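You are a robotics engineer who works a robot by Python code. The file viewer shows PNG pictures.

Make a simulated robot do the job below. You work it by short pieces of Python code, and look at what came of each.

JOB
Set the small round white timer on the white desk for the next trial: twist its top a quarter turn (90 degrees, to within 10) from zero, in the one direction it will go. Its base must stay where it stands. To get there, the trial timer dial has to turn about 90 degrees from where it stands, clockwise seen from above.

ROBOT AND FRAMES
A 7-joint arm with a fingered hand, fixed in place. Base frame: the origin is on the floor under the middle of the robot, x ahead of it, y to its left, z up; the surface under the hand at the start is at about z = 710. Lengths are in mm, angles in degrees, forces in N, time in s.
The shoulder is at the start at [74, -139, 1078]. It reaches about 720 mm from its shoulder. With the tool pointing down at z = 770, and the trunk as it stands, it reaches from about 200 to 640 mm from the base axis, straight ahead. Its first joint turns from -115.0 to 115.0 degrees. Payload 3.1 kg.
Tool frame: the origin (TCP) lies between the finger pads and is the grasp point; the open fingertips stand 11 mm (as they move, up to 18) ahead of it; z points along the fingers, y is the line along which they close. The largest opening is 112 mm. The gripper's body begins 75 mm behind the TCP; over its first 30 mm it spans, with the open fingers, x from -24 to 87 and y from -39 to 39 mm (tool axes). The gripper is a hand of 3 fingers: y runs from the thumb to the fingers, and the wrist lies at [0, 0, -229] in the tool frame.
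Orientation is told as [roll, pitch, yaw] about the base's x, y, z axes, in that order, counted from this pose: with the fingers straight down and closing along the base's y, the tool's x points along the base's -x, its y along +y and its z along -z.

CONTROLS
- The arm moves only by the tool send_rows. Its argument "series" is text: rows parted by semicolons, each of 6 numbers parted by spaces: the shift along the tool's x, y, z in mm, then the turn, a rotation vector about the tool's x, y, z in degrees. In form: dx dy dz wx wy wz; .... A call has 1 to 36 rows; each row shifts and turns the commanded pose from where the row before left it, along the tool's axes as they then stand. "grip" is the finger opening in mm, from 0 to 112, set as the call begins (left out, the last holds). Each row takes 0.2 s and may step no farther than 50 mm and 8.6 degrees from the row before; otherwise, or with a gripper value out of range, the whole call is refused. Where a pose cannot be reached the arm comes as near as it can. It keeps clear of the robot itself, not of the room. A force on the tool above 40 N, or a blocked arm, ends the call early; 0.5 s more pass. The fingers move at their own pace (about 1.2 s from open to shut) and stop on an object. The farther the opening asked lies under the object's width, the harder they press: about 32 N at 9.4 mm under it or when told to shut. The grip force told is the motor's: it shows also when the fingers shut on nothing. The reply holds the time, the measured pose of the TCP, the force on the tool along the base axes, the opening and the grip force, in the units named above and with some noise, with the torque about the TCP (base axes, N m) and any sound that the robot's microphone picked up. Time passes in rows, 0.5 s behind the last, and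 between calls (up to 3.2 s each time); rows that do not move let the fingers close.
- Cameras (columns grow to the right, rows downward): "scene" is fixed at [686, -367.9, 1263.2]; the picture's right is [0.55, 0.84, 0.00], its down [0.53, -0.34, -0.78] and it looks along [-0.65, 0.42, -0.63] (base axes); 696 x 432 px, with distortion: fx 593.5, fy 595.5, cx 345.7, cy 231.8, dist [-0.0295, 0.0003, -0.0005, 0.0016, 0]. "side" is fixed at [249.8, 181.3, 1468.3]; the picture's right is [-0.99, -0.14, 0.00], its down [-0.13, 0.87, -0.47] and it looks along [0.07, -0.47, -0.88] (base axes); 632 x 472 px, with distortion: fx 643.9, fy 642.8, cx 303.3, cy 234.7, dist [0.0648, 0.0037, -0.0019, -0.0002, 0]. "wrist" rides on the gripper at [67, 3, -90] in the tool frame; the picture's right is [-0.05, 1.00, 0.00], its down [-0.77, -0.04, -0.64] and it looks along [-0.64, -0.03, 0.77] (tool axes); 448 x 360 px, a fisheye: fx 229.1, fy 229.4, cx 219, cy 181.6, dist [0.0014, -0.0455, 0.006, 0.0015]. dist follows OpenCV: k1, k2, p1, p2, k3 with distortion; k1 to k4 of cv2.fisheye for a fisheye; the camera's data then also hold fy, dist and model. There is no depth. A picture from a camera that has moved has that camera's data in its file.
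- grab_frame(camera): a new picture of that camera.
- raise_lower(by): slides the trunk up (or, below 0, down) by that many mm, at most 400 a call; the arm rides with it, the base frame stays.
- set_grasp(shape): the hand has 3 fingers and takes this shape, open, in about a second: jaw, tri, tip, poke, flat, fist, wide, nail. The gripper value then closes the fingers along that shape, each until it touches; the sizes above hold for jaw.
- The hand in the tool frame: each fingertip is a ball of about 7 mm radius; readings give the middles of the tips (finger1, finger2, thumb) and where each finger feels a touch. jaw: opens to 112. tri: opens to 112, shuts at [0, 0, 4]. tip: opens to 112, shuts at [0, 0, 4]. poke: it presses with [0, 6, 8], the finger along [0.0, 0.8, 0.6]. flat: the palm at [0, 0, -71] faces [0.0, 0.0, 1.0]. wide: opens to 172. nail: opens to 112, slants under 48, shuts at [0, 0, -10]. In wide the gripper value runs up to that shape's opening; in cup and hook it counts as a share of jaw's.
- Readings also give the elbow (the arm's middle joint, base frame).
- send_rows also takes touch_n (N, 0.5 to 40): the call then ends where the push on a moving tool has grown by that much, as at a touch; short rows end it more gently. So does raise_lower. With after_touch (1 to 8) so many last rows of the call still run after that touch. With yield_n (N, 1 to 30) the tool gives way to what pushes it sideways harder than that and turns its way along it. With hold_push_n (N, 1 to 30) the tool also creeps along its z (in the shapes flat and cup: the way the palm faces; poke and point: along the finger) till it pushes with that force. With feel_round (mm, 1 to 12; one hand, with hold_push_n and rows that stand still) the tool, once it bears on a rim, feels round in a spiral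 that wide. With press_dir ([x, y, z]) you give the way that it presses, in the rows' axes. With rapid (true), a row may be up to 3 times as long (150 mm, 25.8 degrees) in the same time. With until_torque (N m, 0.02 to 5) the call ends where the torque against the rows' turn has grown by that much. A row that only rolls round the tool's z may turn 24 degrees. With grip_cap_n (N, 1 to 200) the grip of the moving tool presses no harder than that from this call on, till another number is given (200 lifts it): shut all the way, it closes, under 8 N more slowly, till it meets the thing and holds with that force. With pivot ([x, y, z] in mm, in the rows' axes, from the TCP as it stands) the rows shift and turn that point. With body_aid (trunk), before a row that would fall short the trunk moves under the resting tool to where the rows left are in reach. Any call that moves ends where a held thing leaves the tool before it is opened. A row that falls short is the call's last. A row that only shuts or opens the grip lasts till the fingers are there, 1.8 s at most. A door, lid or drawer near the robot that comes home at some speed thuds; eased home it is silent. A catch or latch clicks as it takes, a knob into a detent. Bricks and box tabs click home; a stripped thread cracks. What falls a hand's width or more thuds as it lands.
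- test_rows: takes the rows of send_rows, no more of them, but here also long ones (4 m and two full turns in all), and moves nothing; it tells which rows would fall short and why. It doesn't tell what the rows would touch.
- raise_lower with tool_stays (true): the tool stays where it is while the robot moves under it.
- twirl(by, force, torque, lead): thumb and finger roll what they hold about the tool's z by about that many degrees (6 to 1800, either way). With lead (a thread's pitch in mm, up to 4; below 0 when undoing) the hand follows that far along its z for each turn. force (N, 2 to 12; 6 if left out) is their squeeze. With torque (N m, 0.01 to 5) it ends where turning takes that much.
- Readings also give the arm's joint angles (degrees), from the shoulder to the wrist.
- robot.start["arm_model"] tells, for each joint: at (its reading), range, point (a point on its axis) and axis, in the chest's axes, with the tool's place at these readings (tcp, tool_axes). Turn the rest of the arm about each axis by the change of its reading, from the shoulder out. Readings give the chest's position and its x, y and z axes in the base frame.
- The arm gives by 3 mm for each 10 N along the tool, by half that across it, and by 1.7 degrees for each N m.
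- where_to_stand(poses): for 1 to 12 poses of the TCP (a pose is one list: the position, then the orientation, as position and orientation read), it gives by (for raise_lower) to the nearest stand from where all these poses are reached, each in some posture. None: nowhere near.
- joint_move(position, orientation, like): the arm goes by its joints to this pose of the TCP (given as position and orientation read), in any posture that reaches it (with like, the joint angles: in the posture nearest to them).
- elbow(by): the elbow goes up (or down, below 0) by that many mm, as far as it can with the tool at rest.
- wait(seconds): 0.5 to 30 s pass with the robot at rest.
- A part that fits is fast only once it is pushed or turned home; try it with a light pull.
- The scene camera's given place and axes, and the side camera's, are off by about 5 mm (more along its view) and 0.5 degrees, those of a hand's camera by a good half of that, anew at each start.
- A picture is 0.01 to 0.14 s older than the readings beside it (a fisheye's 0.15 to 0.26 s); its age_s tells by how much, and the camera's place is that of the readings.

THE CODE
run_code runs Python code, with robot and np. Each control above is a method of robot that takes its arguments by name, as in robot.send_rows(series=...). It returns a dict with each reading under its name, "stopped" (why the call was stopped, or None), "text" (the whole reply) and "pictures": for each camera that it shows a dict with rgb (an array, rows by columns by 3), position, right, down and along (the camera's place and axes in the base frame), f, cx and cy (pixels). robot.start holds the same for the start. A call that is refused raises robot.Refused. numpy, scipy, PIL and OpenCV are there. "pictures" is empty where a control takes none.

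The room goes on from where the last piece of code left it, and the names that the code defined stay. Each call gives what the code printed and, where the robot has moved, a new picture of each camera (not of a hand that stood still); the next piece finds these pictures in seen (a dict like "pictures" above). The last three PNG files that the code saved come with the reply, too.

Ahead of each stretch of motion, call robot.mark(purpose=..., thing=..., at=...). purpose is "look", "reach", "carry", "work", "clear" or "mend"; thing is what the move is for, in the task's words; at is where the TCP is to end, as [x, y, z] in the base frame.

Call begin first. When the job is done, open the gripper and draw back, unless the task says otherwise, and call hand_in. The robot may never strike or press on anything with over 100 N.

Request:
begin()

```text
The code runs in /workdir/runs/start0.
time: 0.0
position: [252.7, -215.7, 900.5]
orientation: [-0.1, -0.1, 0.0]
wrist_force: [0.3, 0.7, -0.5]
wrist_torque: [-0.04, 0.01, 0.01]
opening: 111.8
grip_force: 0.0
shape: jaw
fingertips: [[9.1, 62.0, 4.7], [-9.9, 61.3, 4.4], [-0.2, -62.8, 3.2]]
joint angles: [84.4, -61.3, 9.6, 146.7, 0.0, 23.8, -113.0]
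elbow: [142.0, -170.2, 1324.8]
trunk travel left (down, up): [-675.0, 315.0]
chest position: [0.4, -1.5, 1096.5]
chest axes: [[1.0, 0.0, 0.0], [0.0, 1.0, 0.0006], [0.0, -0.0006, 1.0]]
at 0 s; pictures: scene, wrist, side
```

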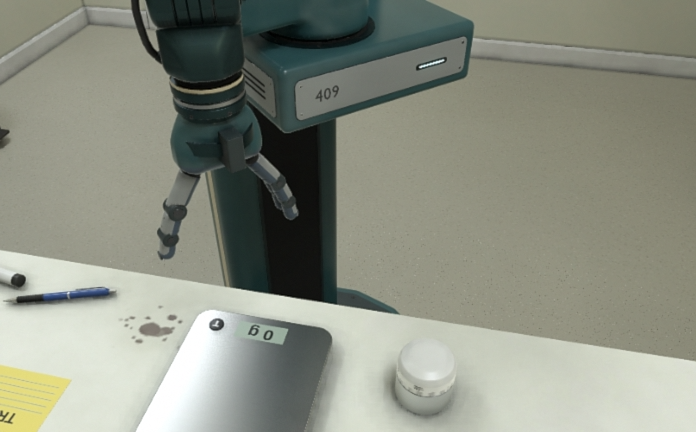

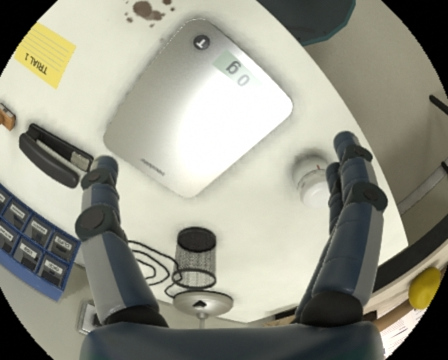

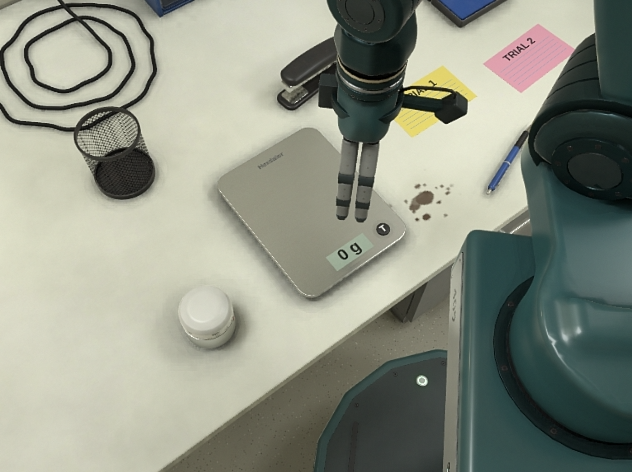

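```python
import cv2, json
from PIL import Image
print(robot.start.keys())
for k,v in robot.start.items():
    if k not in('pictures','text'): print(k,v)
P=robot.start['pictures']
for c,p in P.items():
    print(c,{k:v for k,v in p.items() if k!='rgb'})
def crop(p,box,s,name):
    im=Image.fromarray(np.asarray(p['rgb']).astype(np.uint8)).crop(box)
    im=im.resize((im.width*s,im.height*s),Image.BICUBIC); im.save(name)
crop(P['scene'],(376,325,476,425),9,'a.png')
crop(P['side'],(157,267,257,367),9,'b.png')
crop(P['wrist'],(265,130,365,230),9,'c.png')
```

```text
dict_keys(['stopped', 'text', 'time', 'position', 'orientation', 'wrist_force', 'wrist_torque', 'opening', 'grip_force', 'shape', 'fingertips', 'joint angles', 'elbow', 'trunk travel left (down, up)', 'chest position', 'chest axes', 'pictures', 'arm_model'])
stopped None
time 0.0
position [252.7, -215.7, 900.5]
orientation [-0.1, -0.1, 0.0]
wrist_force [0.3, 0.7, -0.5]
wrist_torque [-0.04, 0.01, 0.01]
opening 111.8
grip_force 0.0
shape jaw
fingertips [[9.1, 62.0, 4.7], [-9.9, 61.3, 4.4], [-0.2, -62.8, 3.2]]
joint angles [84.4, -61.3, 9.6, 146.7, 0.0, 23.8, -113.0]
elbow [142.0, -170.2, 1324.8]
trunk travel left (down, up) [-675.0, 315.0]
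chest position [0.4, -1.5, 1096.5]
chest axes [[1.0, 0.0, 0.0], [0.0, 1.0, 0.0006], [0.0, -0.0006, 1.0]]
arm_model {'at': [84.39, -61.34, 9.57, 146.68, -0.01, 23.76, -113.04], 'range': [[-112.0, 112.0], [-135.0, 135.0], [-18.0, 155.0], [2.0, 147.0], [-164.0, 164.0], [-115.0, 115.0], [-172.0, 172.0]], 'point': [[60.0, 0.6, -99.9], [73.7, -138.6, -19.8], [73.7, -138.6, 0.2], [140.1, -166.7, 226.9], [195.1, -190.2, 173.8], [252.4, -214.6, 32.4], [252.4, -214.7, -37.6]], 'axis': [[0.0, -0.0006, -1.0], [0.0, -0.0006, -1.0], [0.3916, 0.9202, -0.0006], [0.3916, 0.9202, -0.0006], [0.3707, -0.1583, -0.9152], [0.3914, 0.9202, -0.0007], [-0.0001, -0.0007, -1.0]], 'slides': [False, False, False, False, False, False, False], 'tcp': [252.4, -214.8, -196.3], 'tool_axes': [[-1.0, 0.0, 0.0001], [0.0, 1.0, -0.0007], [-0.0001, -0.0007, -1.0]]}
scene {'position': array([ 686. , -367.9, 1263.2]), 'right': array([0.5464, 0.8375, 0.    ]), 'down': array([ 0.5277, -0.3443, -0.7765]), 'along': array([-0.6503,  0.4243, -0.6301]), 'f': 593.5, 'cx': 345.7, 'cy': 231.8, 'fy': 595.5, 'dist': array([-0.0295,  0.0003, -0.0005,  0.0016,  0.    ]), 'model': 'radial', 'age_s': 0.1}
wrist {'position': array([ 185.1, -212.7,  990.7]), 'right': array([0.0473, 0.9989, 0.0017]), 'down': array([ 0.7714, -0.0376,  0.6352]), 'along': array([ 0.6345, -0.0287, -0.7723]), 'f': 229.1, 'cx': 219.0, 'cy': 181.6, 'fy': 229.4, 'dist': array([ 0.0014, -0.0455,  0.006 ,  0.0015]), 'model': 'fisheye', 'age_s': 0.251}
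side {'position': array([ 249.8,  181.3, 1468.3]), 'right': array([-0.9894, -0.145 ,  0.    ]), 'down': array([-0.1277,  0.8716, -0.4733]), 'along': array([ 0.0686, -0.4683, -0.8809]), 'f': 643.9, 'cx': 303.3, 'cy': 234.7, 'fy': 642.8, 'dist': array([ 0.0648,  0.0037, -0.0019, -0.0002,  0.    ]), 'model': 'radial', 'age_s': 0.054}
at 0 s; pictures: a.png, b.png, c.png
```

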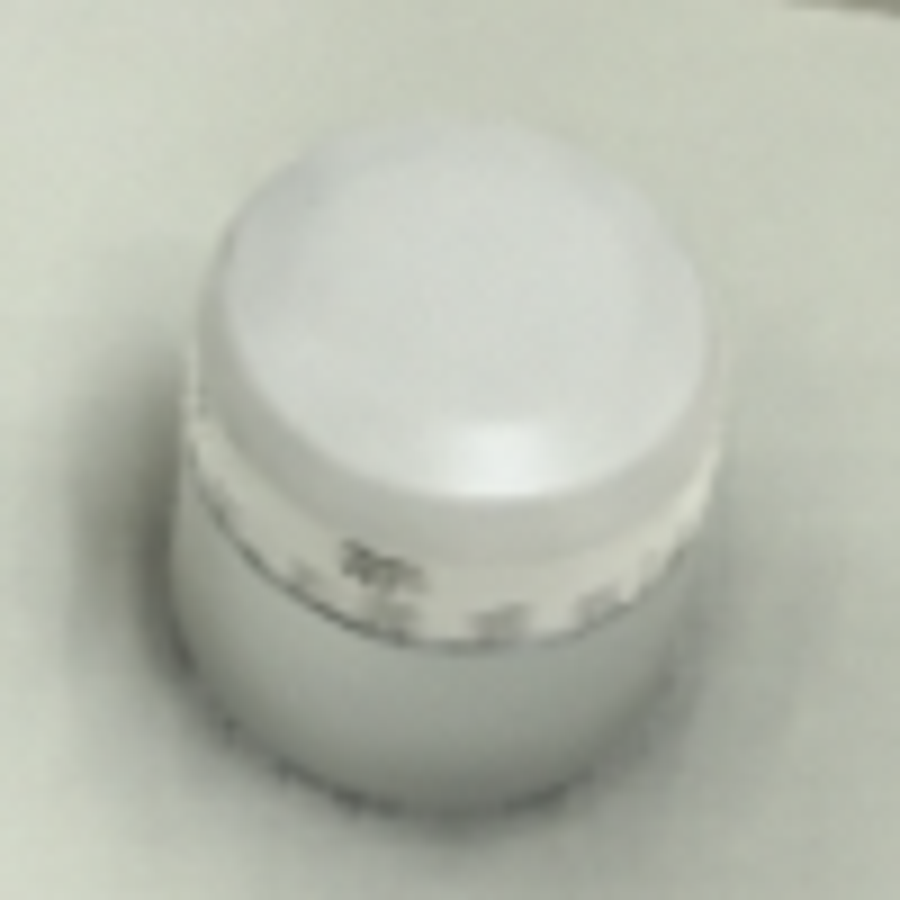

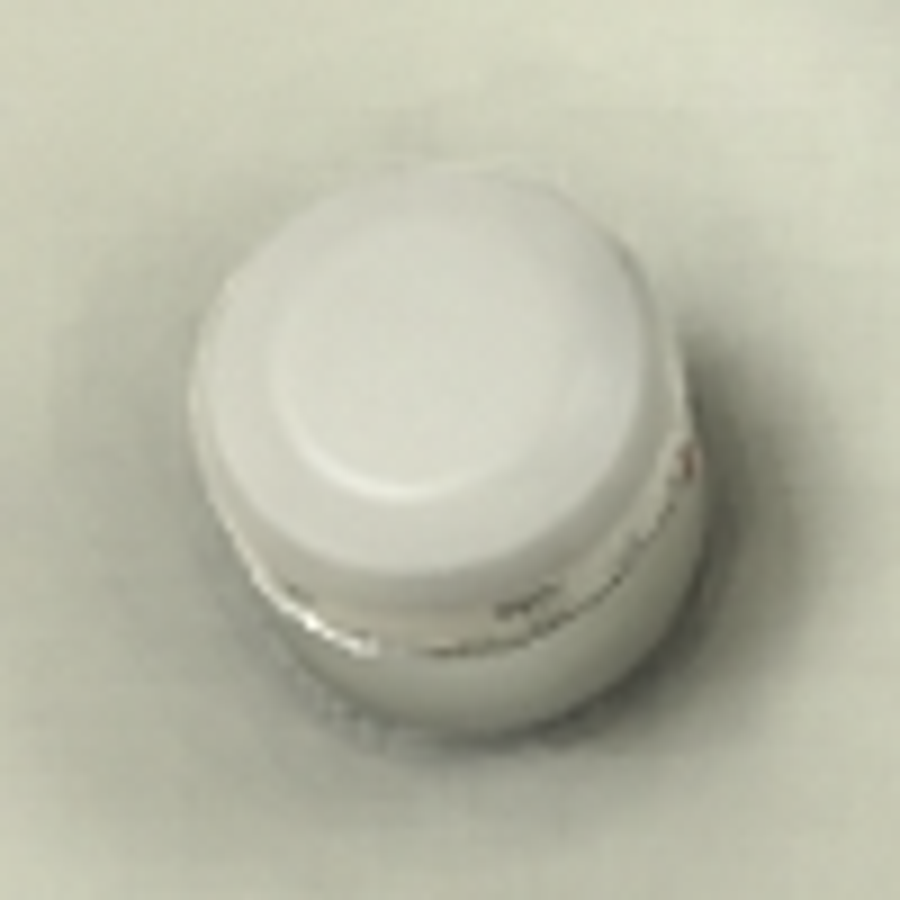

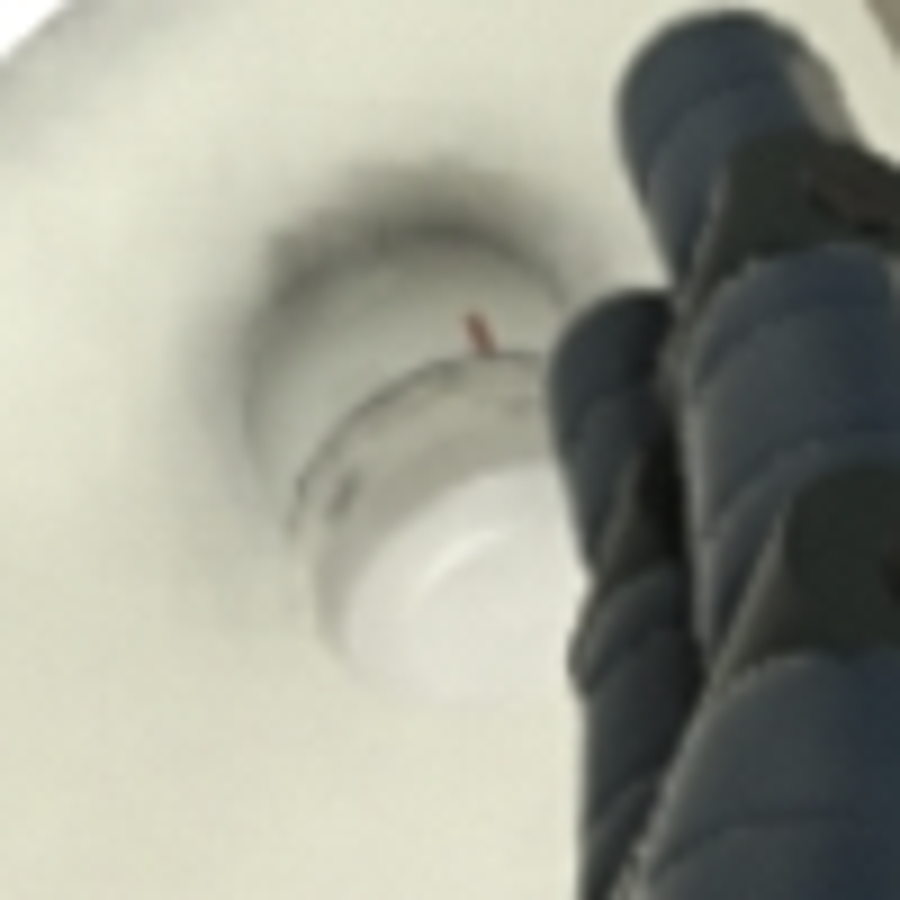

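```python
def avg(cam,n=8):
    fr=[robot.grab_frame(camera=cam)['pictures'][cam] for _ in range(n)]
    p=dict(fr[-1]); p['rgb']=np.mean([np.asarray(f['rgb'],float) for f in fr],0); return p
A0={c:avg(c) for c in('scene','side','wrist')}
def proj(p,X):
    X=np.atleast_2d(X).astype(float)-p['position']
    R=np.array([p['right'],p['down'],p['along']]); Y=X@R.T
    K=np.array([[p['f'],0,p['cx']],[0,p['fy'],p['cy']],[0,0,1.]])
    if p['model']=='fisheye':
        r=np.hypot(Y[:,0],Y[:,1]); th=np.arctan2(r,Y[:,2]); k=p['dist']
        td=th*(1+k[0]*th**2+k[1]*th**4+k[2]*th**6+k[3]*th**8)
        return np.c_[p['f']*td*Y[:,0]/r+p['cx'],p['fy']*td*Y[:,1]/r+p['cy']]
    return cv2.projectPoints(Y,np.zeros(3),np.zeros(3),K,np.array(p['dist']))[0][:,0]
def ray(p,uv):
    K=np.array([[p['f'],0,p['cx']],[0,p['fy'],p['cy']],[0,0,1.]])
    u=np.array(uv,float).reshape(-1,1,2)
    n=(cv2.fisheye.undistortPoints(u,K,np.array(p['dist'])) if p['model']=='fisheye' else cv2.undistortPoints(u,K,np.array(p['dist'])))[:,0]
    R=np.array([p['right'],p['down'],p['along']])
    d=np.c_[n,np.ones(len(n))]@R
    return d/np.linalg.norm(d,axis=1)[:,None]
def tri(obs):
    A=np.zeros((3,3));b=np.zeros(3)
    for p,uv in obs:
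        d=ray(p,uv)[0];M=np.eye(3)-np.outer(d,d);A+=M;b+=M@p['position']
    X=np.linalg.solve(A,b)
    return X,[proj(p,X)[0]-uv for p,uv in obs]
def onz(p,uv,z):
    d=ray(p,uv); return p['position']+d*((z-p['position'][2])/d[:,2])[:,None]
def c2(x0,y0,s,u,v): return np.array([x0+(u+.5)/s-.5,y0+(v+.5)/s-.5])
print(tri([(A0['scene'],c2(376,325,9,465,290)),(A0['side'],c2(157,267,9,415,358))]))
print(tri([(A0['wrist'],c2(265,130,9,480,335)),(A0['side'],c2(157,267,9,688,462))]))
# T button of scale
print(tri([(A0['scene'],np.array([216.5,324.5])),(A0['side'],np.array([383,229.])),(A0['wrist'],np.array([201.5,42]))]))
print('stain',tri([(A0['scene'],np.array([150,329.5])),(A0['side'],np.array([425,198.])),(A0['wrist'],np.array([143,9]))]))
def crope(p,box,s,name,lo=None,hi=None):
    a=np.asarray(p['rgb'],float)[box[1]:box[3],box[0]:box[2]]
    lo=np.percentile(a,1) if lo is None else lo; hi=np.percentile(a,99.8) if hi is None else hi
    a=np.clip((a-lo)/(hi-lo),0,1)*255
    a=cv2.resize(a,None,fx=s,fy=s,interpolation=cv2.INTER_CUBIC)
    a=np.clip(a,0,255).astype(np.uint8)
    if name: Image.fromarray(a).save(name)
    return a
crope(A0['scene'],(376,325,476,425),9,'a.png')
crope(A0['side'],(157,267,257,367),9,'b.png')
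crope(A0['wrist'],(265,130,365,230),9,'c.png');
```

```text
(array([402.72004652, -79.21074611, 775.49284116]), [array([2.48599314, 0.70096844]), array([ 2.02562035, -1.16893826])])
(array([371.73796237, -79.92794713, 740.87935122]), [array([-0.62954269,  1.07463298]), array([1.11938593, 1.07304169])])
(array([ 203.91266246, -233.47792054,  733.91549684]), [array([2.48598515, 0.31096212]), array([ 1.47697981, -0.52087147]), array([-1.58883534,  0.43306984])])
stain (array([ 151.11645805, -300.32500779,  715.38325474]), [array([3.02129515, 0.64817063]), array([ 0.88529846, -0.48988505]), array([-2.11938693, -0.07470655])])
at 0 s; pictures: a.png, b.png, c.png
```

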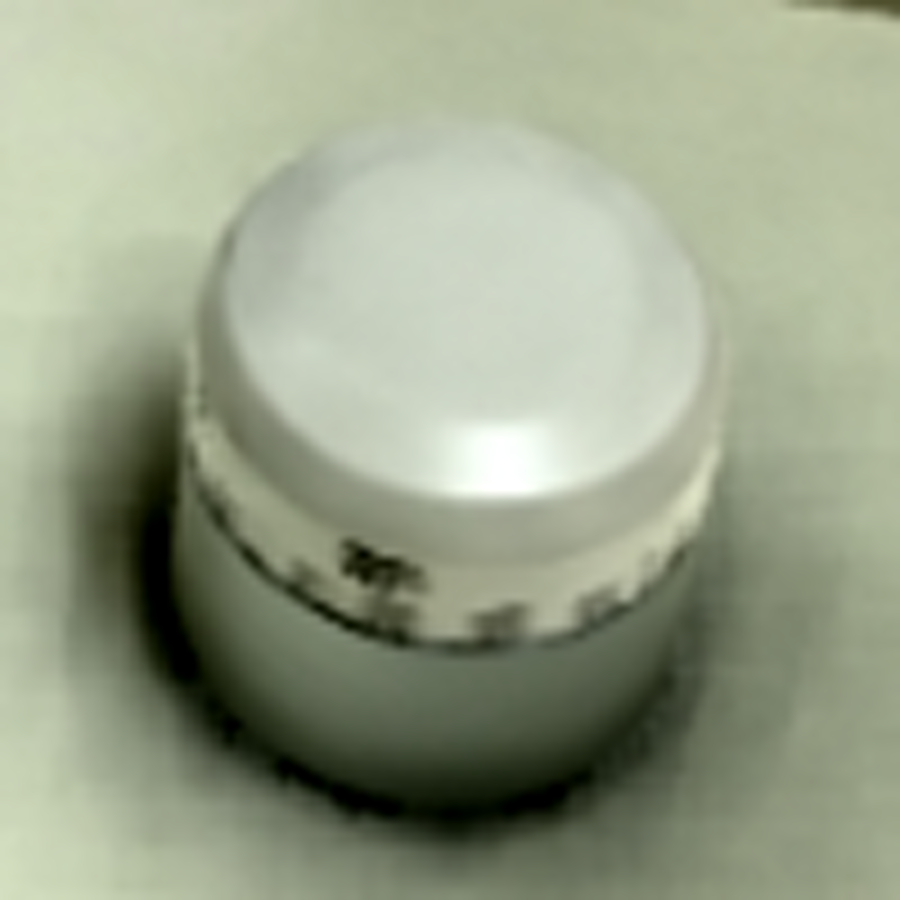

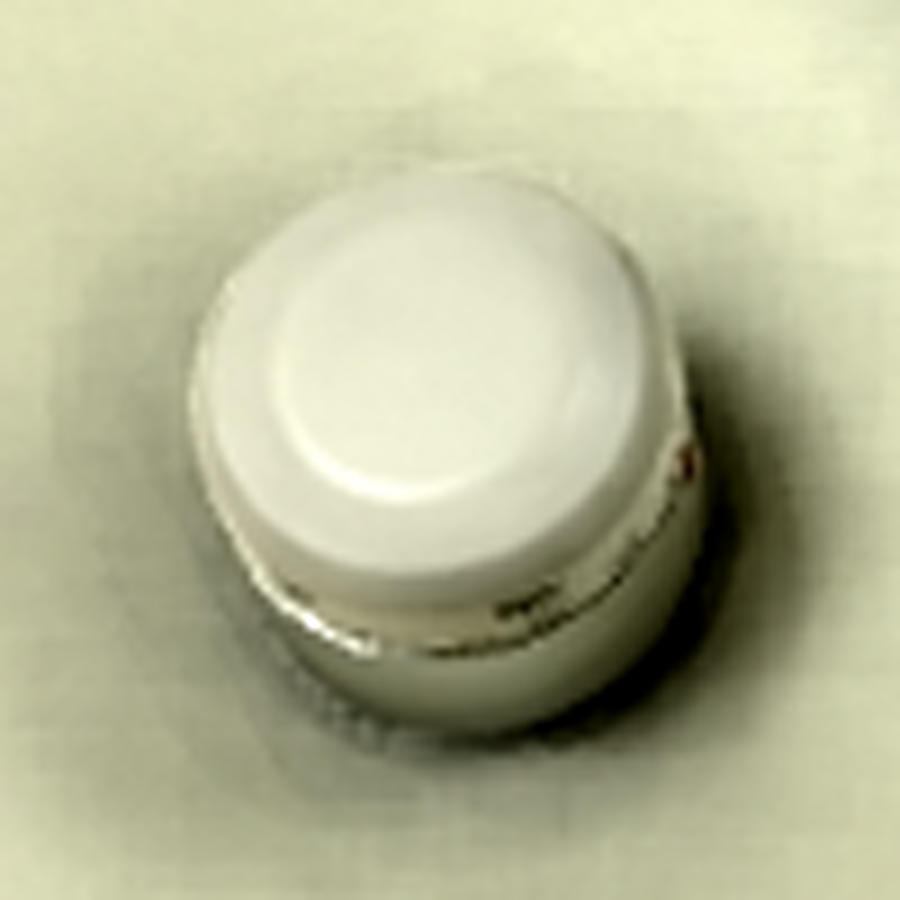

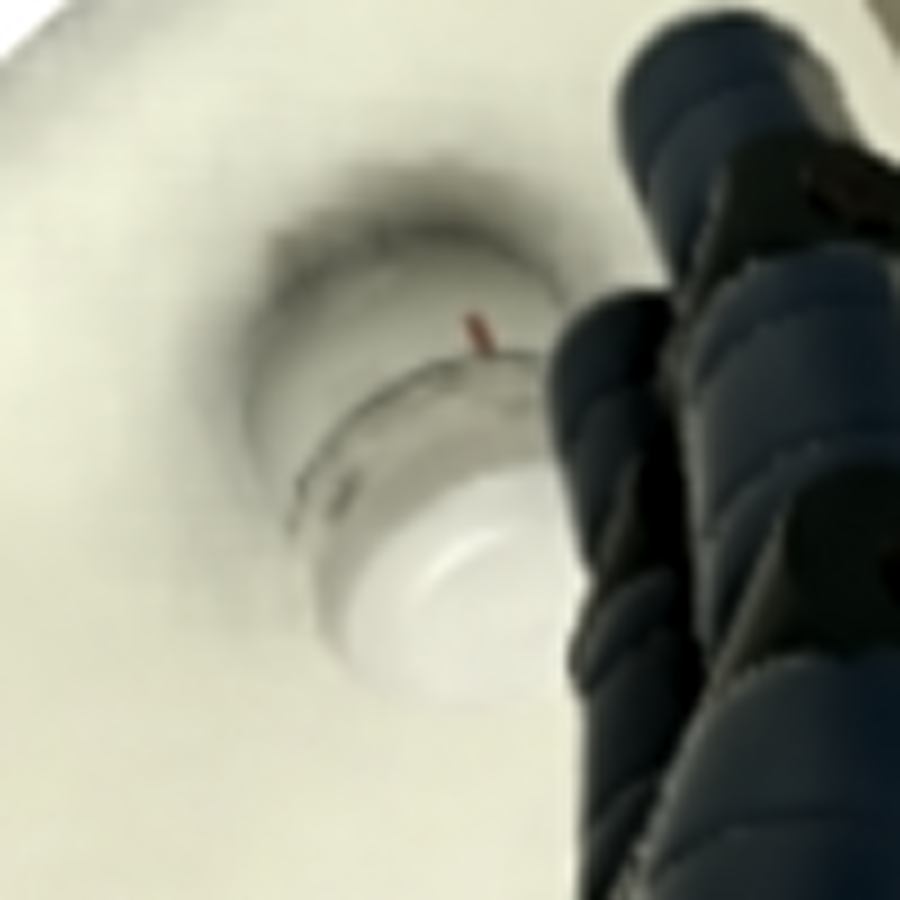

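```python
from scipy.optimize import least_squares
from scipy.spatial.transform import Rotation as Ro
R0=np.diag([-1.,1,-1])
def Rof(o): return Ro.from_euler('xyz',o,degrees=True).as_matrix()@R0
def tips(r): return np.array(r['position'])+np.array(r['fingertips'])@Rof(r['orientation']).T
T=tips(robot.start); print(T)
def show(p,box,s,name,pts=(),curves=(),lo=0,hi=255):
    a=crope(p,box,s,None,lo,hi).copy()
    f=lambda uv:((uv-np.array(box[:2])+.5)*s-.5)
    for X in pts:
        u=f(proj(p,X)[0]); cv2.circle(a,(int(u[0]),int(u[1])),3,(255,0,0),-1)
        d=np.linalg.norm(X-p['position']); cv2.circle(a,(int(u[0]),int(u[1])),int(7*p['f']/d*s),(255,255,0),1)
    for C in curves:
        for u in f(proj(p,C)): cv2.circle(a,(int(u[0]),int(u[1])),1,(255,0,0),-1)
    if name: Image.fromarray(a).save(name)
    return a
show(A0['scene'],(140,170,320,280),6,'a.png',T)
show(A0['side'],(315,170,395,240),11,'b.png',T)
show(A0['wrist'],(60,110,400,240),3,'c.png',T);
pts={'scene':{'bot':[(175,615),(210,695),(300,770),(440,812),(560,785),(650,710)],
 'seam':[(200,487),(250,560),(320,612),(400,642),(470,650),(560,637),(640,595),(690,545)],
 'sh':[(228,300),(250,385),(330,462),(420,492),(500,497),(600,472),(680,405),(703,330),(250,222),(430,120),(600,168)]},
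 'side':{'bot':[(340,697),(410,728),(480,738),(560,718),(640,665),(695,580),(706,510)],
 'seam':[(255,575),(310,622),(370,650),(450,653),(540,630),(620,578),(675,505)],
 'sh':[(215,450),(270,525),(340,565),(420,575),(520,547),(600,475),(640,380),(620,265),(540,190),(430,168),(300,210)]},
 'wrist':{'bot':[(250,420),(262,335),(330,265),(420,237),(500,250),(555,295)],
 'seam':[(295,520),(310,470),(360,412),(430,370),(500,353)],
 'sh':[(345,620),(370,550),(440,490),(520,463)]}}
org={'scene':(376,325),'side':(157,267),'wrist':(265,130)}
def res(x,cams):
    out=[]
    for i,c in enumerate(cams):
        cen=x[:2]+(x[8+2*(i-1):10+2*(i-1)] if i>0 else 0)
        for k,(z,r) in dict(bot=(x[2],x[3]),seam=(x[4],x[5]),sh=(x[6],x[7])).items():
            uv=[c2(*org[c],9,*q) for q in pts[c][k]]
            X=onz(A0[c],uv,z); out+=list(np.linalg.norm(X[:,:2]-cen,axis=1)-r)
    out+=list(x[8:]/12); out.append((x[2]-712)/5)
    return np.array(out)
s=least_squares(res,[402,-79,712,32,745,32,770,28,0,0,0,0],args=(['wrist','scene','side'],)); print(s.x.round(1),s.fun.std())
```

```text
[[ 243.60840575 -153.70829747  895.67592164]
 [ 262.60785108 -154.40777281  896.01030369]
 [ 252.90539344 -278.5054894   897.40996527]]
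[400.8 -76.2 711.7  30.8 746.   31.5 768.   27.9  -3.   -1.7   3.8  -3. ] 0.423498216161787
at 0 s; pictures: a.png, b.png, c.png
```

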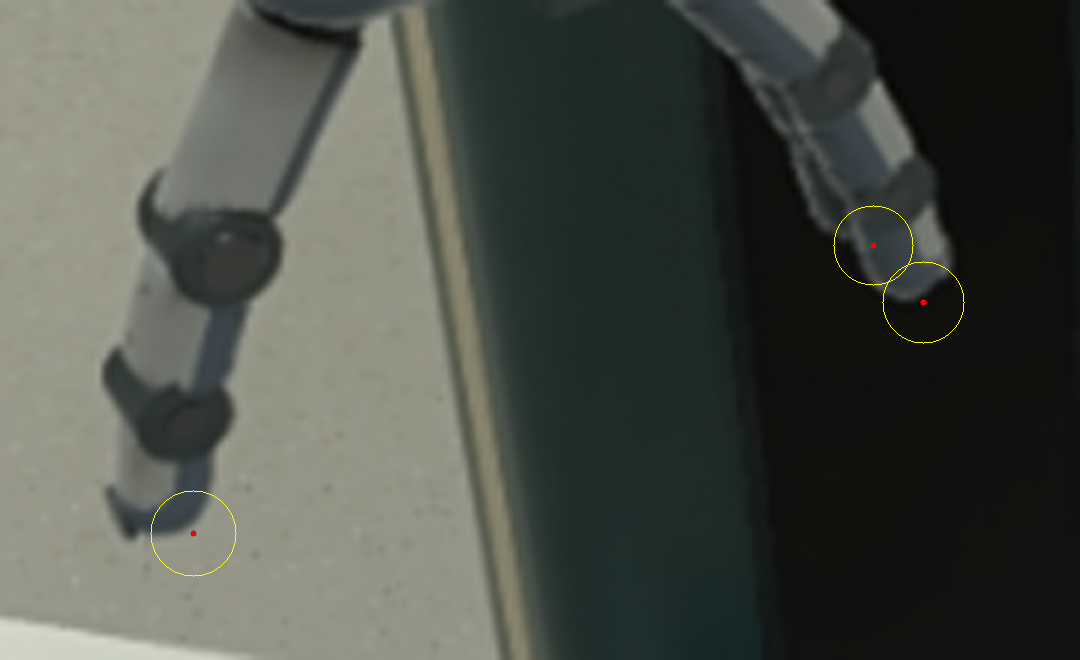

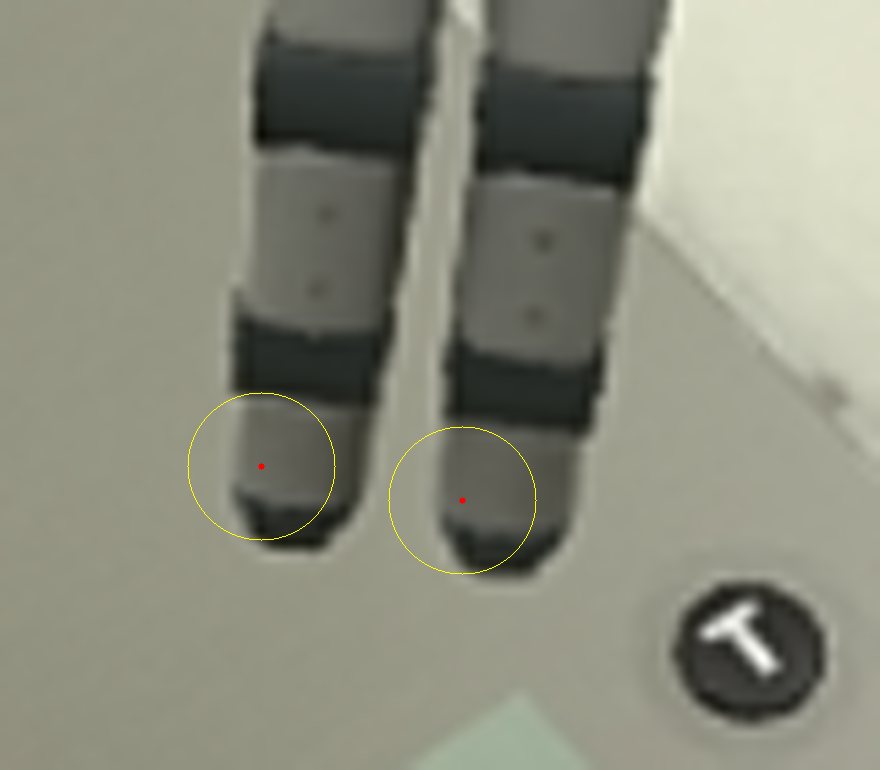

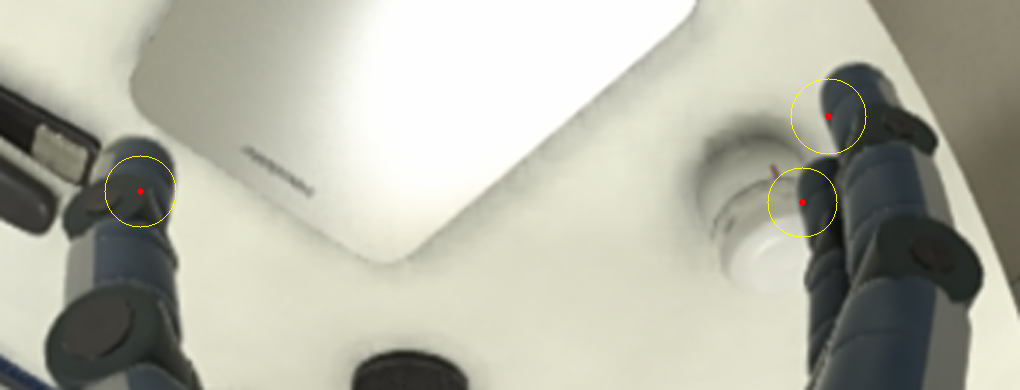

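```python
def rows_from(p0,Rm0,poses):
    out=[];p=np.array(p0,float);R=Rm0
    for q,Rq in poses:
        d=R.T@(np.array(q)-p); w=Ro.from_matrix(R.T@Rq).as_rotvec(degrees=True)
        out.append(' '.join('%.3f'%v for v in [*d,*w])); p=np.array(q,float);R=Rq
    return '; '.join(out)
ss=lambda t:t*t*(3-2*t)
p0=np.array(robot.start['position']); Rs=Rof(robot.start['orientation'])
goal=np.array([401,-77,812.]); N=11
poses=[]
for i in range(1,N+1):
    t=i/N; a=ss(t); b=ss(t**1.6)
    poses.append((np.r_[p0[:2]+(goal-p0)[:2]*a,p0[2]+(goal-p0)[2]*b],Rof([0,0,45*a])))
ser=rows_from(p0,Rs,poses)
t=robot.test_rows(series=ser); print(t['text'])
```

```text
every row is in reach
fingertips at the last pose, as now bent (base frame): [[350.0, -40.0, 808.0], [364.0, -26.0, 808.0], [445.0, -121.0, 809.0]]
at 0 s; pictures: scene, wrist, side
```

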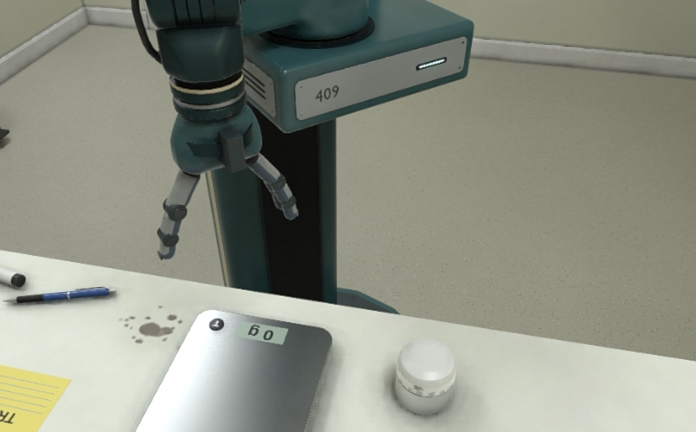

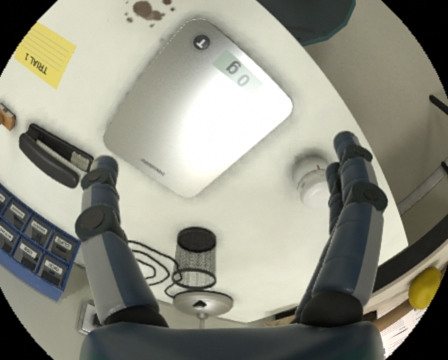

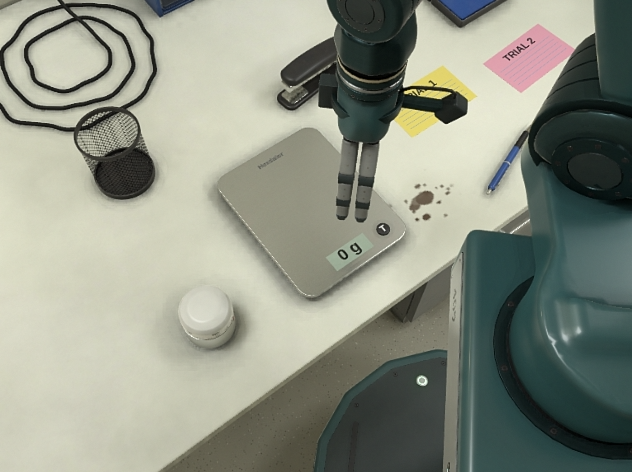

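```python
robot.mark(purpose='reach',thing='timer top (dial)',at=[401,-77,812])
r1=robot.send_rows(series=ser,grip=84)
print(r1['text'])
```

```text
time: 3.2
position: [401.3, -77.1, 815.1]
orientation: [0.2, 0.1, 44.9]
wrist_force: [0.2, 1.2, 0.5]
wrist_torque: [0.0, 0.0, -0.02]
opening: 82.0
grip_force: 0.0
shape: jaw
fingertips: [[9.5, 49.2, 3.9], [-9.9, 49.6, 3.4], [0.4, -49.4, 2.7]]
joint angles: [69.1, -79.5, 43.7, 116.3, 0.0, 20.2, -124.5]
elbow: [292.7, -98.7, 1246.1]
joints allow a turn about the tool's z of: [300.0, -40.0]
trunk travel left (down, up): [-675.0, 315.0]
chest position: [2.0, 0.7, 1099.2]
chest axes: [[1.0, 0.0, -0.001], [0.0, 1.0, 0.0001], [0.001, -0.0001, 1.0]]
at 3 s; pictures: scene, wrist, side
```

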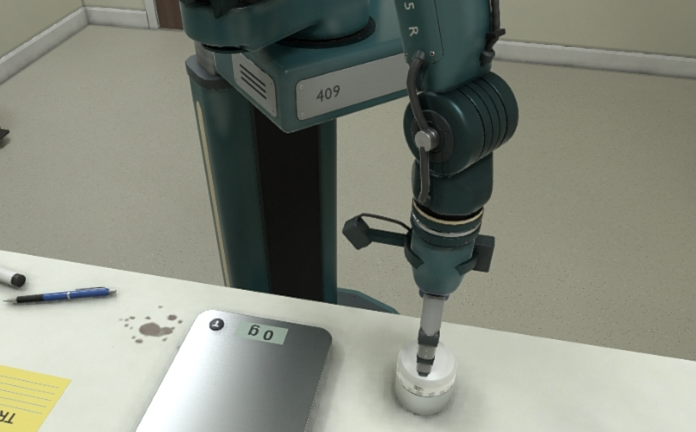

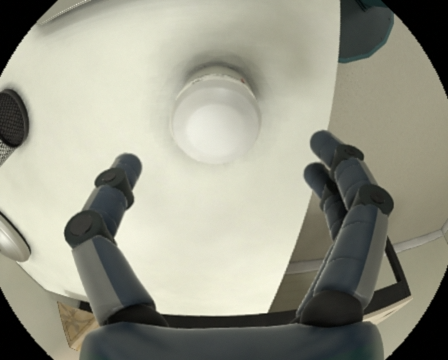

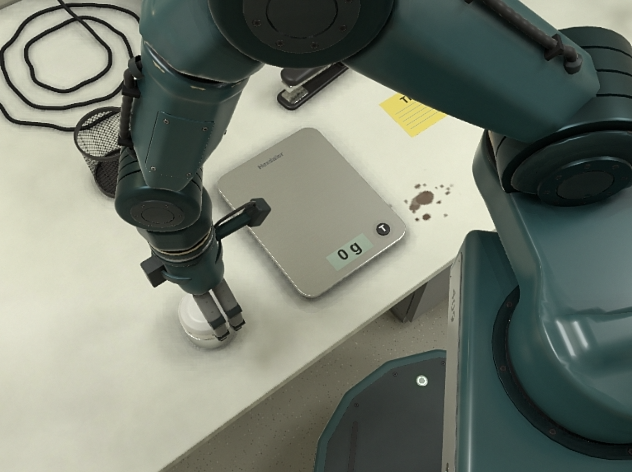

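```python
def avg(cam,n=8):
    rr=[robot.grab_frame(camera=cam) for _ in range(n)]
    fr=[r['pictures'][cam] for r in rr]
    p=dict(fr[-1]); p['rgb']=np.mean([np.asarray(f['rgb'],float) for f in fr],0)
    for k in('position','right','down','along'): p[k]=np.mean([f[k] for f in fr],0)
    p['last']=rr[-1]
    return p
A1={c:avg(c) for c in('wrist','scene','side')}
print(A1['wrist']['last']['text']); print({k:v for k,v in A1['wrist'].items() if k not in('rgb','last')})
def circ(c,z,r,n=120):
    a=np.linspace(0,2*np.pi,n,endpoint=False); return np.c_[c[0]+r*np.cos(a),c[1]+r*np.sin(a),np.full(n,z)]
cen=[400.8,-76.2]
cv=[circ(cen,711.7,30.8),circ(cen,746,31.5),circ(cen,768,27.9)]
crope(A1['wrist'],(156,52,276,172),8,'a.png')
show(A1['wrist'],(100,40,350,220),4,'b.png',tips(r1),cv)
a=show(A1['scene'],(376,325,476,425),6,None,tips(r1),cv); b=show(A1['side'],(167,267,267,367),6,None,tips(r1),cv)
Image.fromarray(np.hstack([a,b])).save('c.png')
```

```text
taken
{'position': array([ 351.8, -122.7,  904.1]), 'right': array([-0.6729,  0.7397,  0.002 ]), 'down': array([0.5737, 0.5201, 0.6327]), 'along': array([ 0.4669,  0.4269, -0.7744]), 'f': 229.1, 'cx': 219.0, 'cy': 181.6, 'fy': 229.4, 'dist': array([ 0.0014, -0.0455,  0.006 ,  0.0015]), 'model': 'fisheye', 'age_s': 0.236}
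at 3 s; pictures: a.png, b.png, c.png
```

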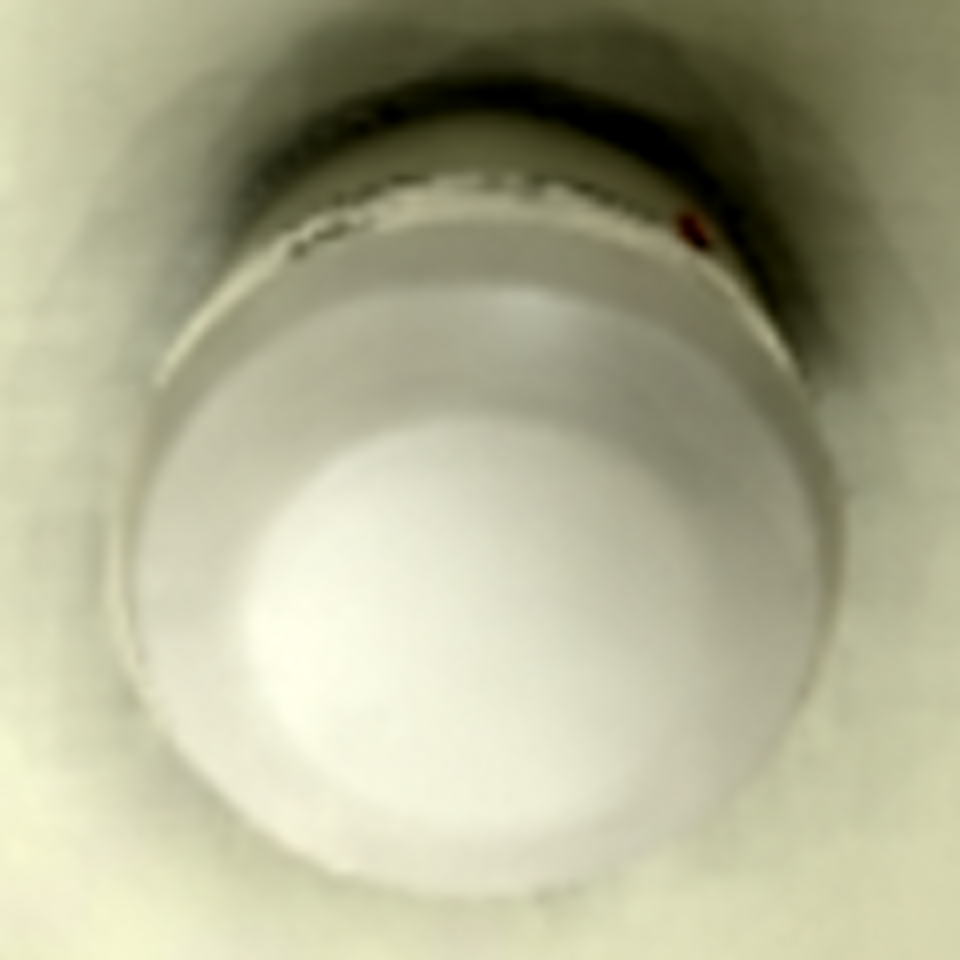

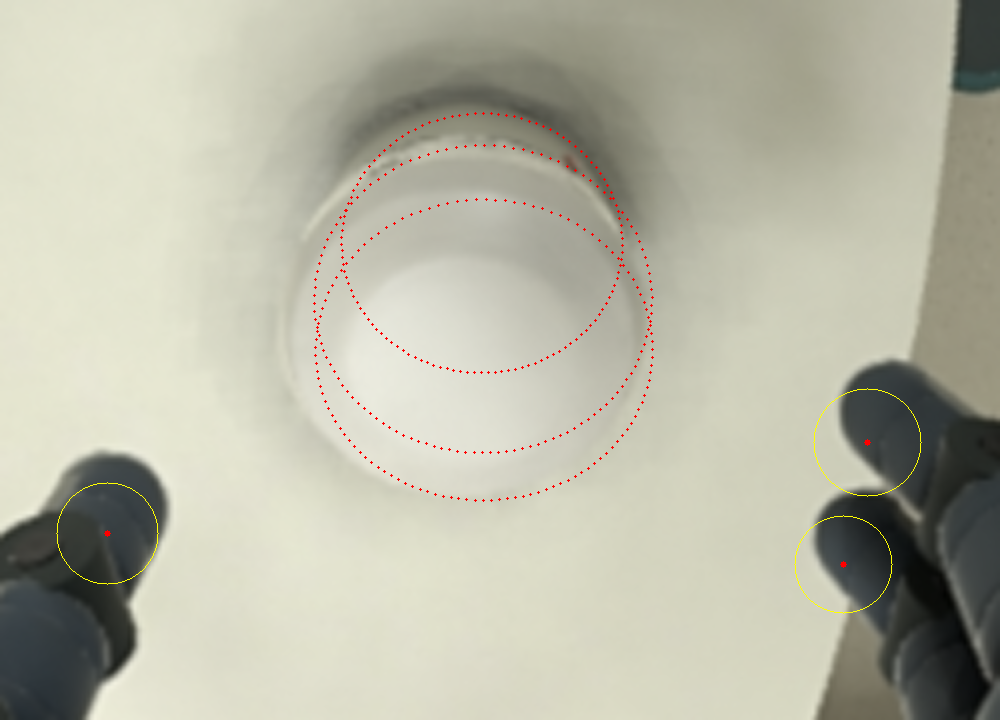

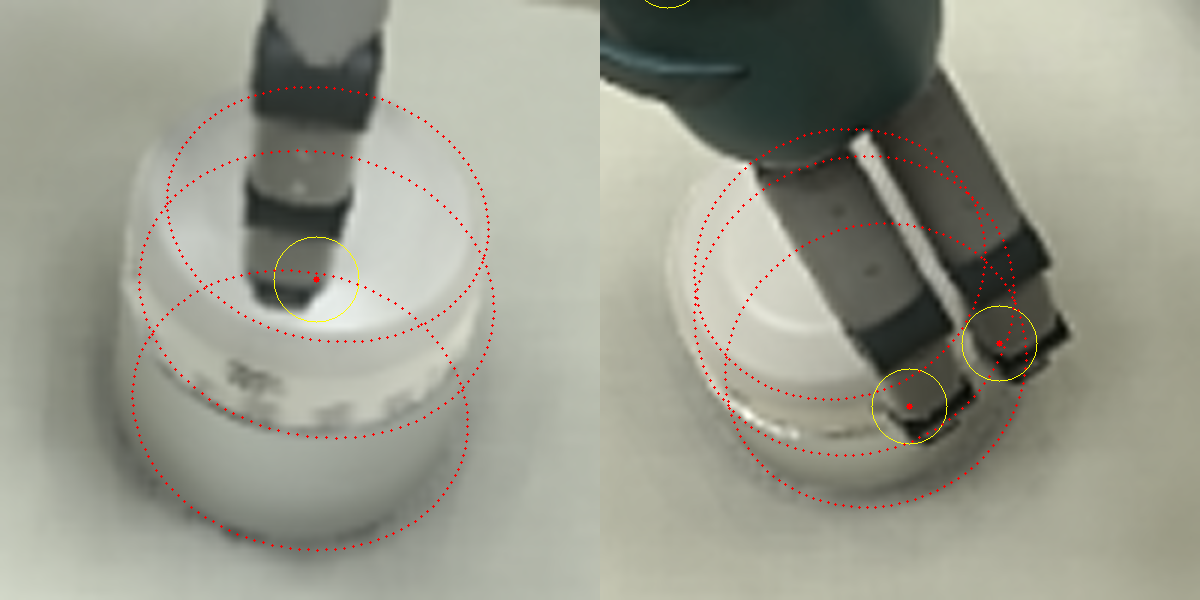

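```python
views={'sc0':(A0['scene'],'scene',None),'si0':(A0['side'],'side',None),'w0':(A0['wrist'],'wrist',robot.start),'w1':(A1['wrist'],'wrist',r1)}
def adj(p,e):
    R=np.array([p['right'],p['down'],p['along']])
    q=dict(p); q['position']=p['position']+e[:3]@R
    R2=Ro.from_rotvec(e[3:],degrees=True).as_matrix()@R
    q['right'],q['down'],q['along']=R2; return q
rings={'sc0':{k:[c2(376,325,9,*q) for q in v] for k,v in pts['scene'].items()},
 'si0':{k:[c2(157,267,9,*q) for q in v] for k,v in pts['side'].items()},
 'w0':{k:[c2(265,130,9,*q) for q in v] for k,v in pts['wrist'].items()},
 'w1':{k:[c2(156,52,8,*q) for q in v] for k,v in {
  'bot':[(290,192),(360,142),(440,113),(500,108),(580,125),(660,172)],
  'seam':[(300,222),(370,192),(480,178),(560,185),(640,215)],
  'sh':[(135,570),(160,455),(230,360),(330,303),(480,283),(620,305),(720,365),(795,465),(820,580),(790,720),(700,825),(600,878),(480,897),(340,875),(230,805),(160,700)],
  'top':[(240,620),(275,510),(370,435),(480,413),(600,440),(690,520),(718,620),(670,750),(580,820),(480,835),(350,800),(270,720)]}.items()}}
rings['si0']['top']=[c2(157,267,9,*q) for q in [(272,370),(300,455),(390,503),(480,480),(550,400),(540,260),(430,207),(320,255)]]
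T0=tips(robot.start);T1=tips(r1)
tipobs=[('w1',T1[2],c2(100,40,4,115,505),2),('w1',T1[0],c2(100,40,4,893,413),2),('w1',T1[1],c2(100,40,4,865,538),2),
 ('w0',T0[2],c2(60,110,3,140,171),2),('w0',T0[0],c2(60,110,3,858,99),2),
 ('sc0',T0[2],c2(140,170,6,163,490),2),('sc0',T0[1],c2(140,170,6,910,260),2),('sc0',T1[2],c2(376,325,6,287,265),2),
 ('si0',T0[1],c2(315,170,11,298,480),1.5),('si0',T0[0],c2(315,170,11,508,508),1.5),
 ('si0',T1[1],c2(167,267,6,330,398),1.5),('si0',T1[0],c2(167,267,6,425,335),1.5)]
feats=[([204,-233,734],{'sc0':(216.5,324.5),'si0':c2(315,170,11,749,650),'w0':(201.5,42)}),
 ([372,-80,741],{'w0':c2(265,130,9,480,335),'si0':c2(157,267,9,688,462),'w1':c2(156,52,8,694,230)})]
def res(x,tw=1):
    E={'scene':x[10:16],'side':x[16:22],'wrist':x[22:28]}
    V={k:adj(v[0],E[v[1]]) for k,v in views.items()}
    out=[]
    G=dict(bot=x[2:4],seam=x[4:6],sh=x[6:8],top=x[8:10])
    for v,d in rings.items():
        for k,uv in d.items():
            X=onz(V[v],uv,G[k][0]); out+=list((np.linalg.norm(X[:,:2]-x[:2],axis=1)-G[k][1])/(0.6 if v=='w1' else 1))
    for v,X,uv,sg in tipobs: out+=list(tw*(proj(V[v],X+[0,0,x[28]])[0]-uv)/sg)
    for i,(X0,o) in enumerate(feats):
        for v,uv in o.items(): out+=list((proj(V[v],x[29+3*i:32+3*i])[0]-uv)/0.7)
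    for c,(a,b) in dict(scene=(4,.4),side=(4,.4),wrist=(2.5,.25)).items(): out+=list(E[c][:3]/a)+list(E[c][3:]/b)
    out+=[x[28]/1.5,(x[2]-710)/5]
    return np.array(out)
x0=np.r_[402,-79,712,31,745,31.5,768,28,775,19,np.zeros(19),feats[0][0],feats[1][0]]
for tw in(1,0.3,0.01):
    s=least_squares(res,x0,args=(tw,)); C=np.linalg.inv(s.jac.T@s.jac)
    print(tw,s.x[:10].round(1),np.sqrt(np.diag(C))[:10].round(1),'\n',s.x[10:28].reshape(3,6).round(2),s.x[28:].round(1),s.fun.std())
    if tw==1: S1=s
```

```text
1 [406.9 -78.2 711.8  30.5 745.9  31.2 768.8  28.2 773.1  19.1] [0.5 0.5 1.8 0.4 1.7 0.4 1.5 0.2 1.6 0.2] 
 [[ 1.48  1.86 -2.75  0.32 -0.28  0.2 ]
 [-2.   -0.24  1.94  0.03  0.09  0.25]
 [-2.37  2.87  3.53  0.38 -0.09 -0.01]] [ 3.000e-01  2.097e+02 -2.344e+02  7.306e+02  3.758e+02 -8.090e+01
  7.404e+02] 0.5817490487420957
0.3 [405.5 -78.2 712.6  30.5 746.7  31.1 769.5  28.1 773.8  19. ] [1.  0.9 2.2 0.4 2.1 0.4 1.9 0.2 2.  0.2] 
 [[ 1.09  1.71 -1.87  0.2  -0.32 -0.04]
 [-0.11  0.31  2.28 -0.    0.12  0.13]
 [-1.05  2.72  2.74  0.27  0.06 -0.06]] [ 2.000e-01  2.084e+02 -2.335e+02  7.323e+02  3.744e+02 -8.090e+01
  7.412e+02] 0.48837276252381406
0.01 [404.3 -77.9 713.9  30.4 747.8  31.  770.5  28.  774.8  18.9] [1.3 1.1 2.7 0.4 2.6 0.4 2.4 0.2 2.4 0.2] 
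 [[ 0.8   1.01 -0.58  0.13 -0.35 -0.14]
 [ 0.72  0.5   2.65 -0.01  0.11  0.12]
 [ 0.21  2.85  2.08  0.21  0.14 -0.03]] [   0.   207.6 -232.5  734.2  373.2  -80.6  742.3] 0.4619049442829755
at 3 s; pictures: none, as the robot has not moved
```

```python
x=S1.x;E={'scene':x[10:16],'side':x[16:22],'wrist':x[22:28]}
V={k:adj(v[0],E[v[1]]) for k,v in views.items()}
def zr(p,uv,r):
    d=ray(p,uv)[0];o=p['position'];a=d[:2]@d[:2];b=2*d[:2]@(o[:2]-x[:2]);c=(o[:2]-x[:2])@(o[:2]-x[:2])-r*r
    t=(-b-np.sqrt(b*b-4*a*c))/2/a; X=o+t*d
    return X[2].round(1),np.degrees(np.arctan2(X[1]-x[1],X[0]-x[0])).round(1)
for r in(30.6,31.2):
    print(r,zr(V['sc0'],c2(376,325,9,470,567),r),zr(V['w1'],c2(156,52,8,480,217),r),zr(V['si0'],c2(157,267,9,440,612),r))
print('num scene',zr(V['sc0'],c2(376,325,9,382,568),31.2),'num side',zr(V['si0'],c2(157,267,9,527,603),31.2),'num w0',zr(V['w0'],c2(265,130,9,343,495),31.2),'w1',zr(V['w1'],c2(156,52,8,325,235),31.2))
print('red',zr(V['w0'],c2(265,130,9,480,335),31.5),zr(V['w1'],c2(156,52,8,694,230),31.5),zr(V['si0'],c2(157,267,9,688,462),31.5))
def unwrap(p,c=None,r=31.2,z0=735,z1=765,s=4):
    c=x[:2] if c is None else c
    az=np.radians(np.arange(0,360,1/s)); zz=np.arange(z1,z0,-0.25)
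    AZ,Z=np.meshgrid(az,zz)
    X=np.c_[c[0]+r*np.cos(AZ.ravel()),c[1]+r*np.sin(AZ.ravel()),Z.ravel()]
    uv=proj(p,X).astype(np.float32).reshape(*AZ.shape,2)
    im=cv2.remap(np.asarray(p['rgb'],np.float32),uv[...,0],uv[...,1],cv2.INTER_CUBIC)
    n=np.c_[np.cos(AZ.ravel()),np.sin(AZ.ravel())]; vis=(((p['position']-X)[:,:2]*n).sum(1)>0).reshape(AZ.shape)
    lo,hi=np.percentile(im[vis],[1,99]); im=np.clip((im-lo)/(hi-lo),0,1)*255; im[~vis]=0
    im=im.astype(np.uint8).copy()
    for a in range(0,360,15):
        cv2.line(im,(a*s,0),(a*s,8),(255,255,0),1); cv2.putText(im,str(a),(a*s+2,18),0,0.4,(255,60,60),1)
    return im
U0=np.vstack([unwrap(V[k]) for k in V]); Image.fromarray(U0).save('a.png')
```

```text
30.6 (np.float64(760.4), np.float64(-36.5)) (np.float64(758.9), np.float64(-138.1)) (np.float64(761.2), np.float64(104.3))
31.2 (np.float64(761.2), np.float64(-36.7)) (np.float64(761.3), np.float64(-138.2)) (np.float64(762.8), np.float64(104.7))
num scene (np.float64(758.1), np.float64(-54.6)) num side (np.float64(757.9), np.float64(124.3)) num w0 (np.float64(757.4), np.float64(-114.3)) w1 (np.float64(756.5), np.float64(-114.6))
red (np.float64(741.5), np.float64(-174.0)) (np.float64(740.5), np.float64(-175.0)) (np.float64(742.7), np.float64(-177.2))
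at 3 s; pictures: a.png
```

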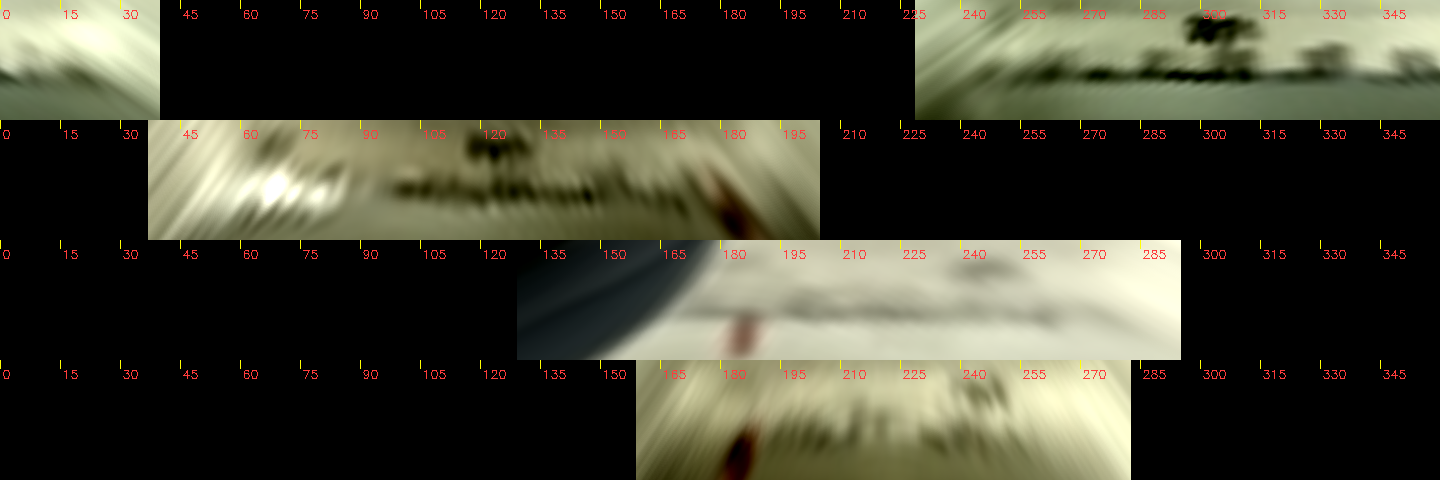

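```python
p0=np.array([401.3,-77.2,814.6]); goal=np.array([406.5,-78.2,760.0]); Rg=Rof([0,0,45]); N=6
poses=[]
for i in range(1,N+1):
    t=i/N; poses.append((np.r_[p0[:2]+(goal-p0)[:2]*ss(min(1,t*1.7)),p0[2]+(goal-p0)[2]*ss(t)],Rg))
robot.mark(purpose='reach',thing='timer top (dial)',at=goal.tolist())
r2=robot.send_rows(series=rows_from(p0,Rg,poses))
print(r2['text'])
A2={c:avg(c) for c in('wrist','scene','side')}
V2={c:adj(A2[c],E[c]) for c in A2}
cv=[circ(x[:2],x[2],x[3]),circ(x[:2],x[4],x[5]),circ(x[:2],x[6],x[7]),circ(x[:2],x[8],x[9])]
print(A2['wrist']['position'])
show(V2['wrist'],(90,90,360,300),4,'a.png',tips(r2),cv)
crope(A2['wrist'],(90,90,360,300),4,'b.png')
a=show(V2['scene'],(376,325,476,432),6,None,tips(r2)); b=show(V2['side'],(157,267,267,374),6,None,tips(r2))
Image.fromarray(np.hstack([a,b])).save('c.png')
```

```text
time: 4.7
position: [405.0, -77.4, 758.1]
orientation: [0.2, 0.1, 44.9]
wrist_force: [-0.4, -0.7, 0.0]
wrist_torque: [-0.01, -0.01, 0.01]
opening: 82.0
grip_force: 0.1
shape: jaw
fingertips: [[9.5, 49.2, 3.9], [-9.9, 49.6, 3.4], [0.4, -49.4, 2.7]]
joint angles: [67.1, -77.0, 56.0, 111.5, 0.0, 12.7, -125.0]
elbow: [321.4, -91.5, 1203.1]
joints allow a turn about the tool's z of: [360.0, -50.0]
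trunk travel left (down, up): [-675.0, 315.0]
chest position: [2.2, 0.8, 1099.2]
chest axes: [[1.0, 0.0, -0.0012], [0.0, 1.0, 0.0], [0.0012, 0.0, 1.0]]
[ 357.7 -123.7  848.6]
at 5 s; pictures: scene, wrist, side, a.png, b.png, c.png
```

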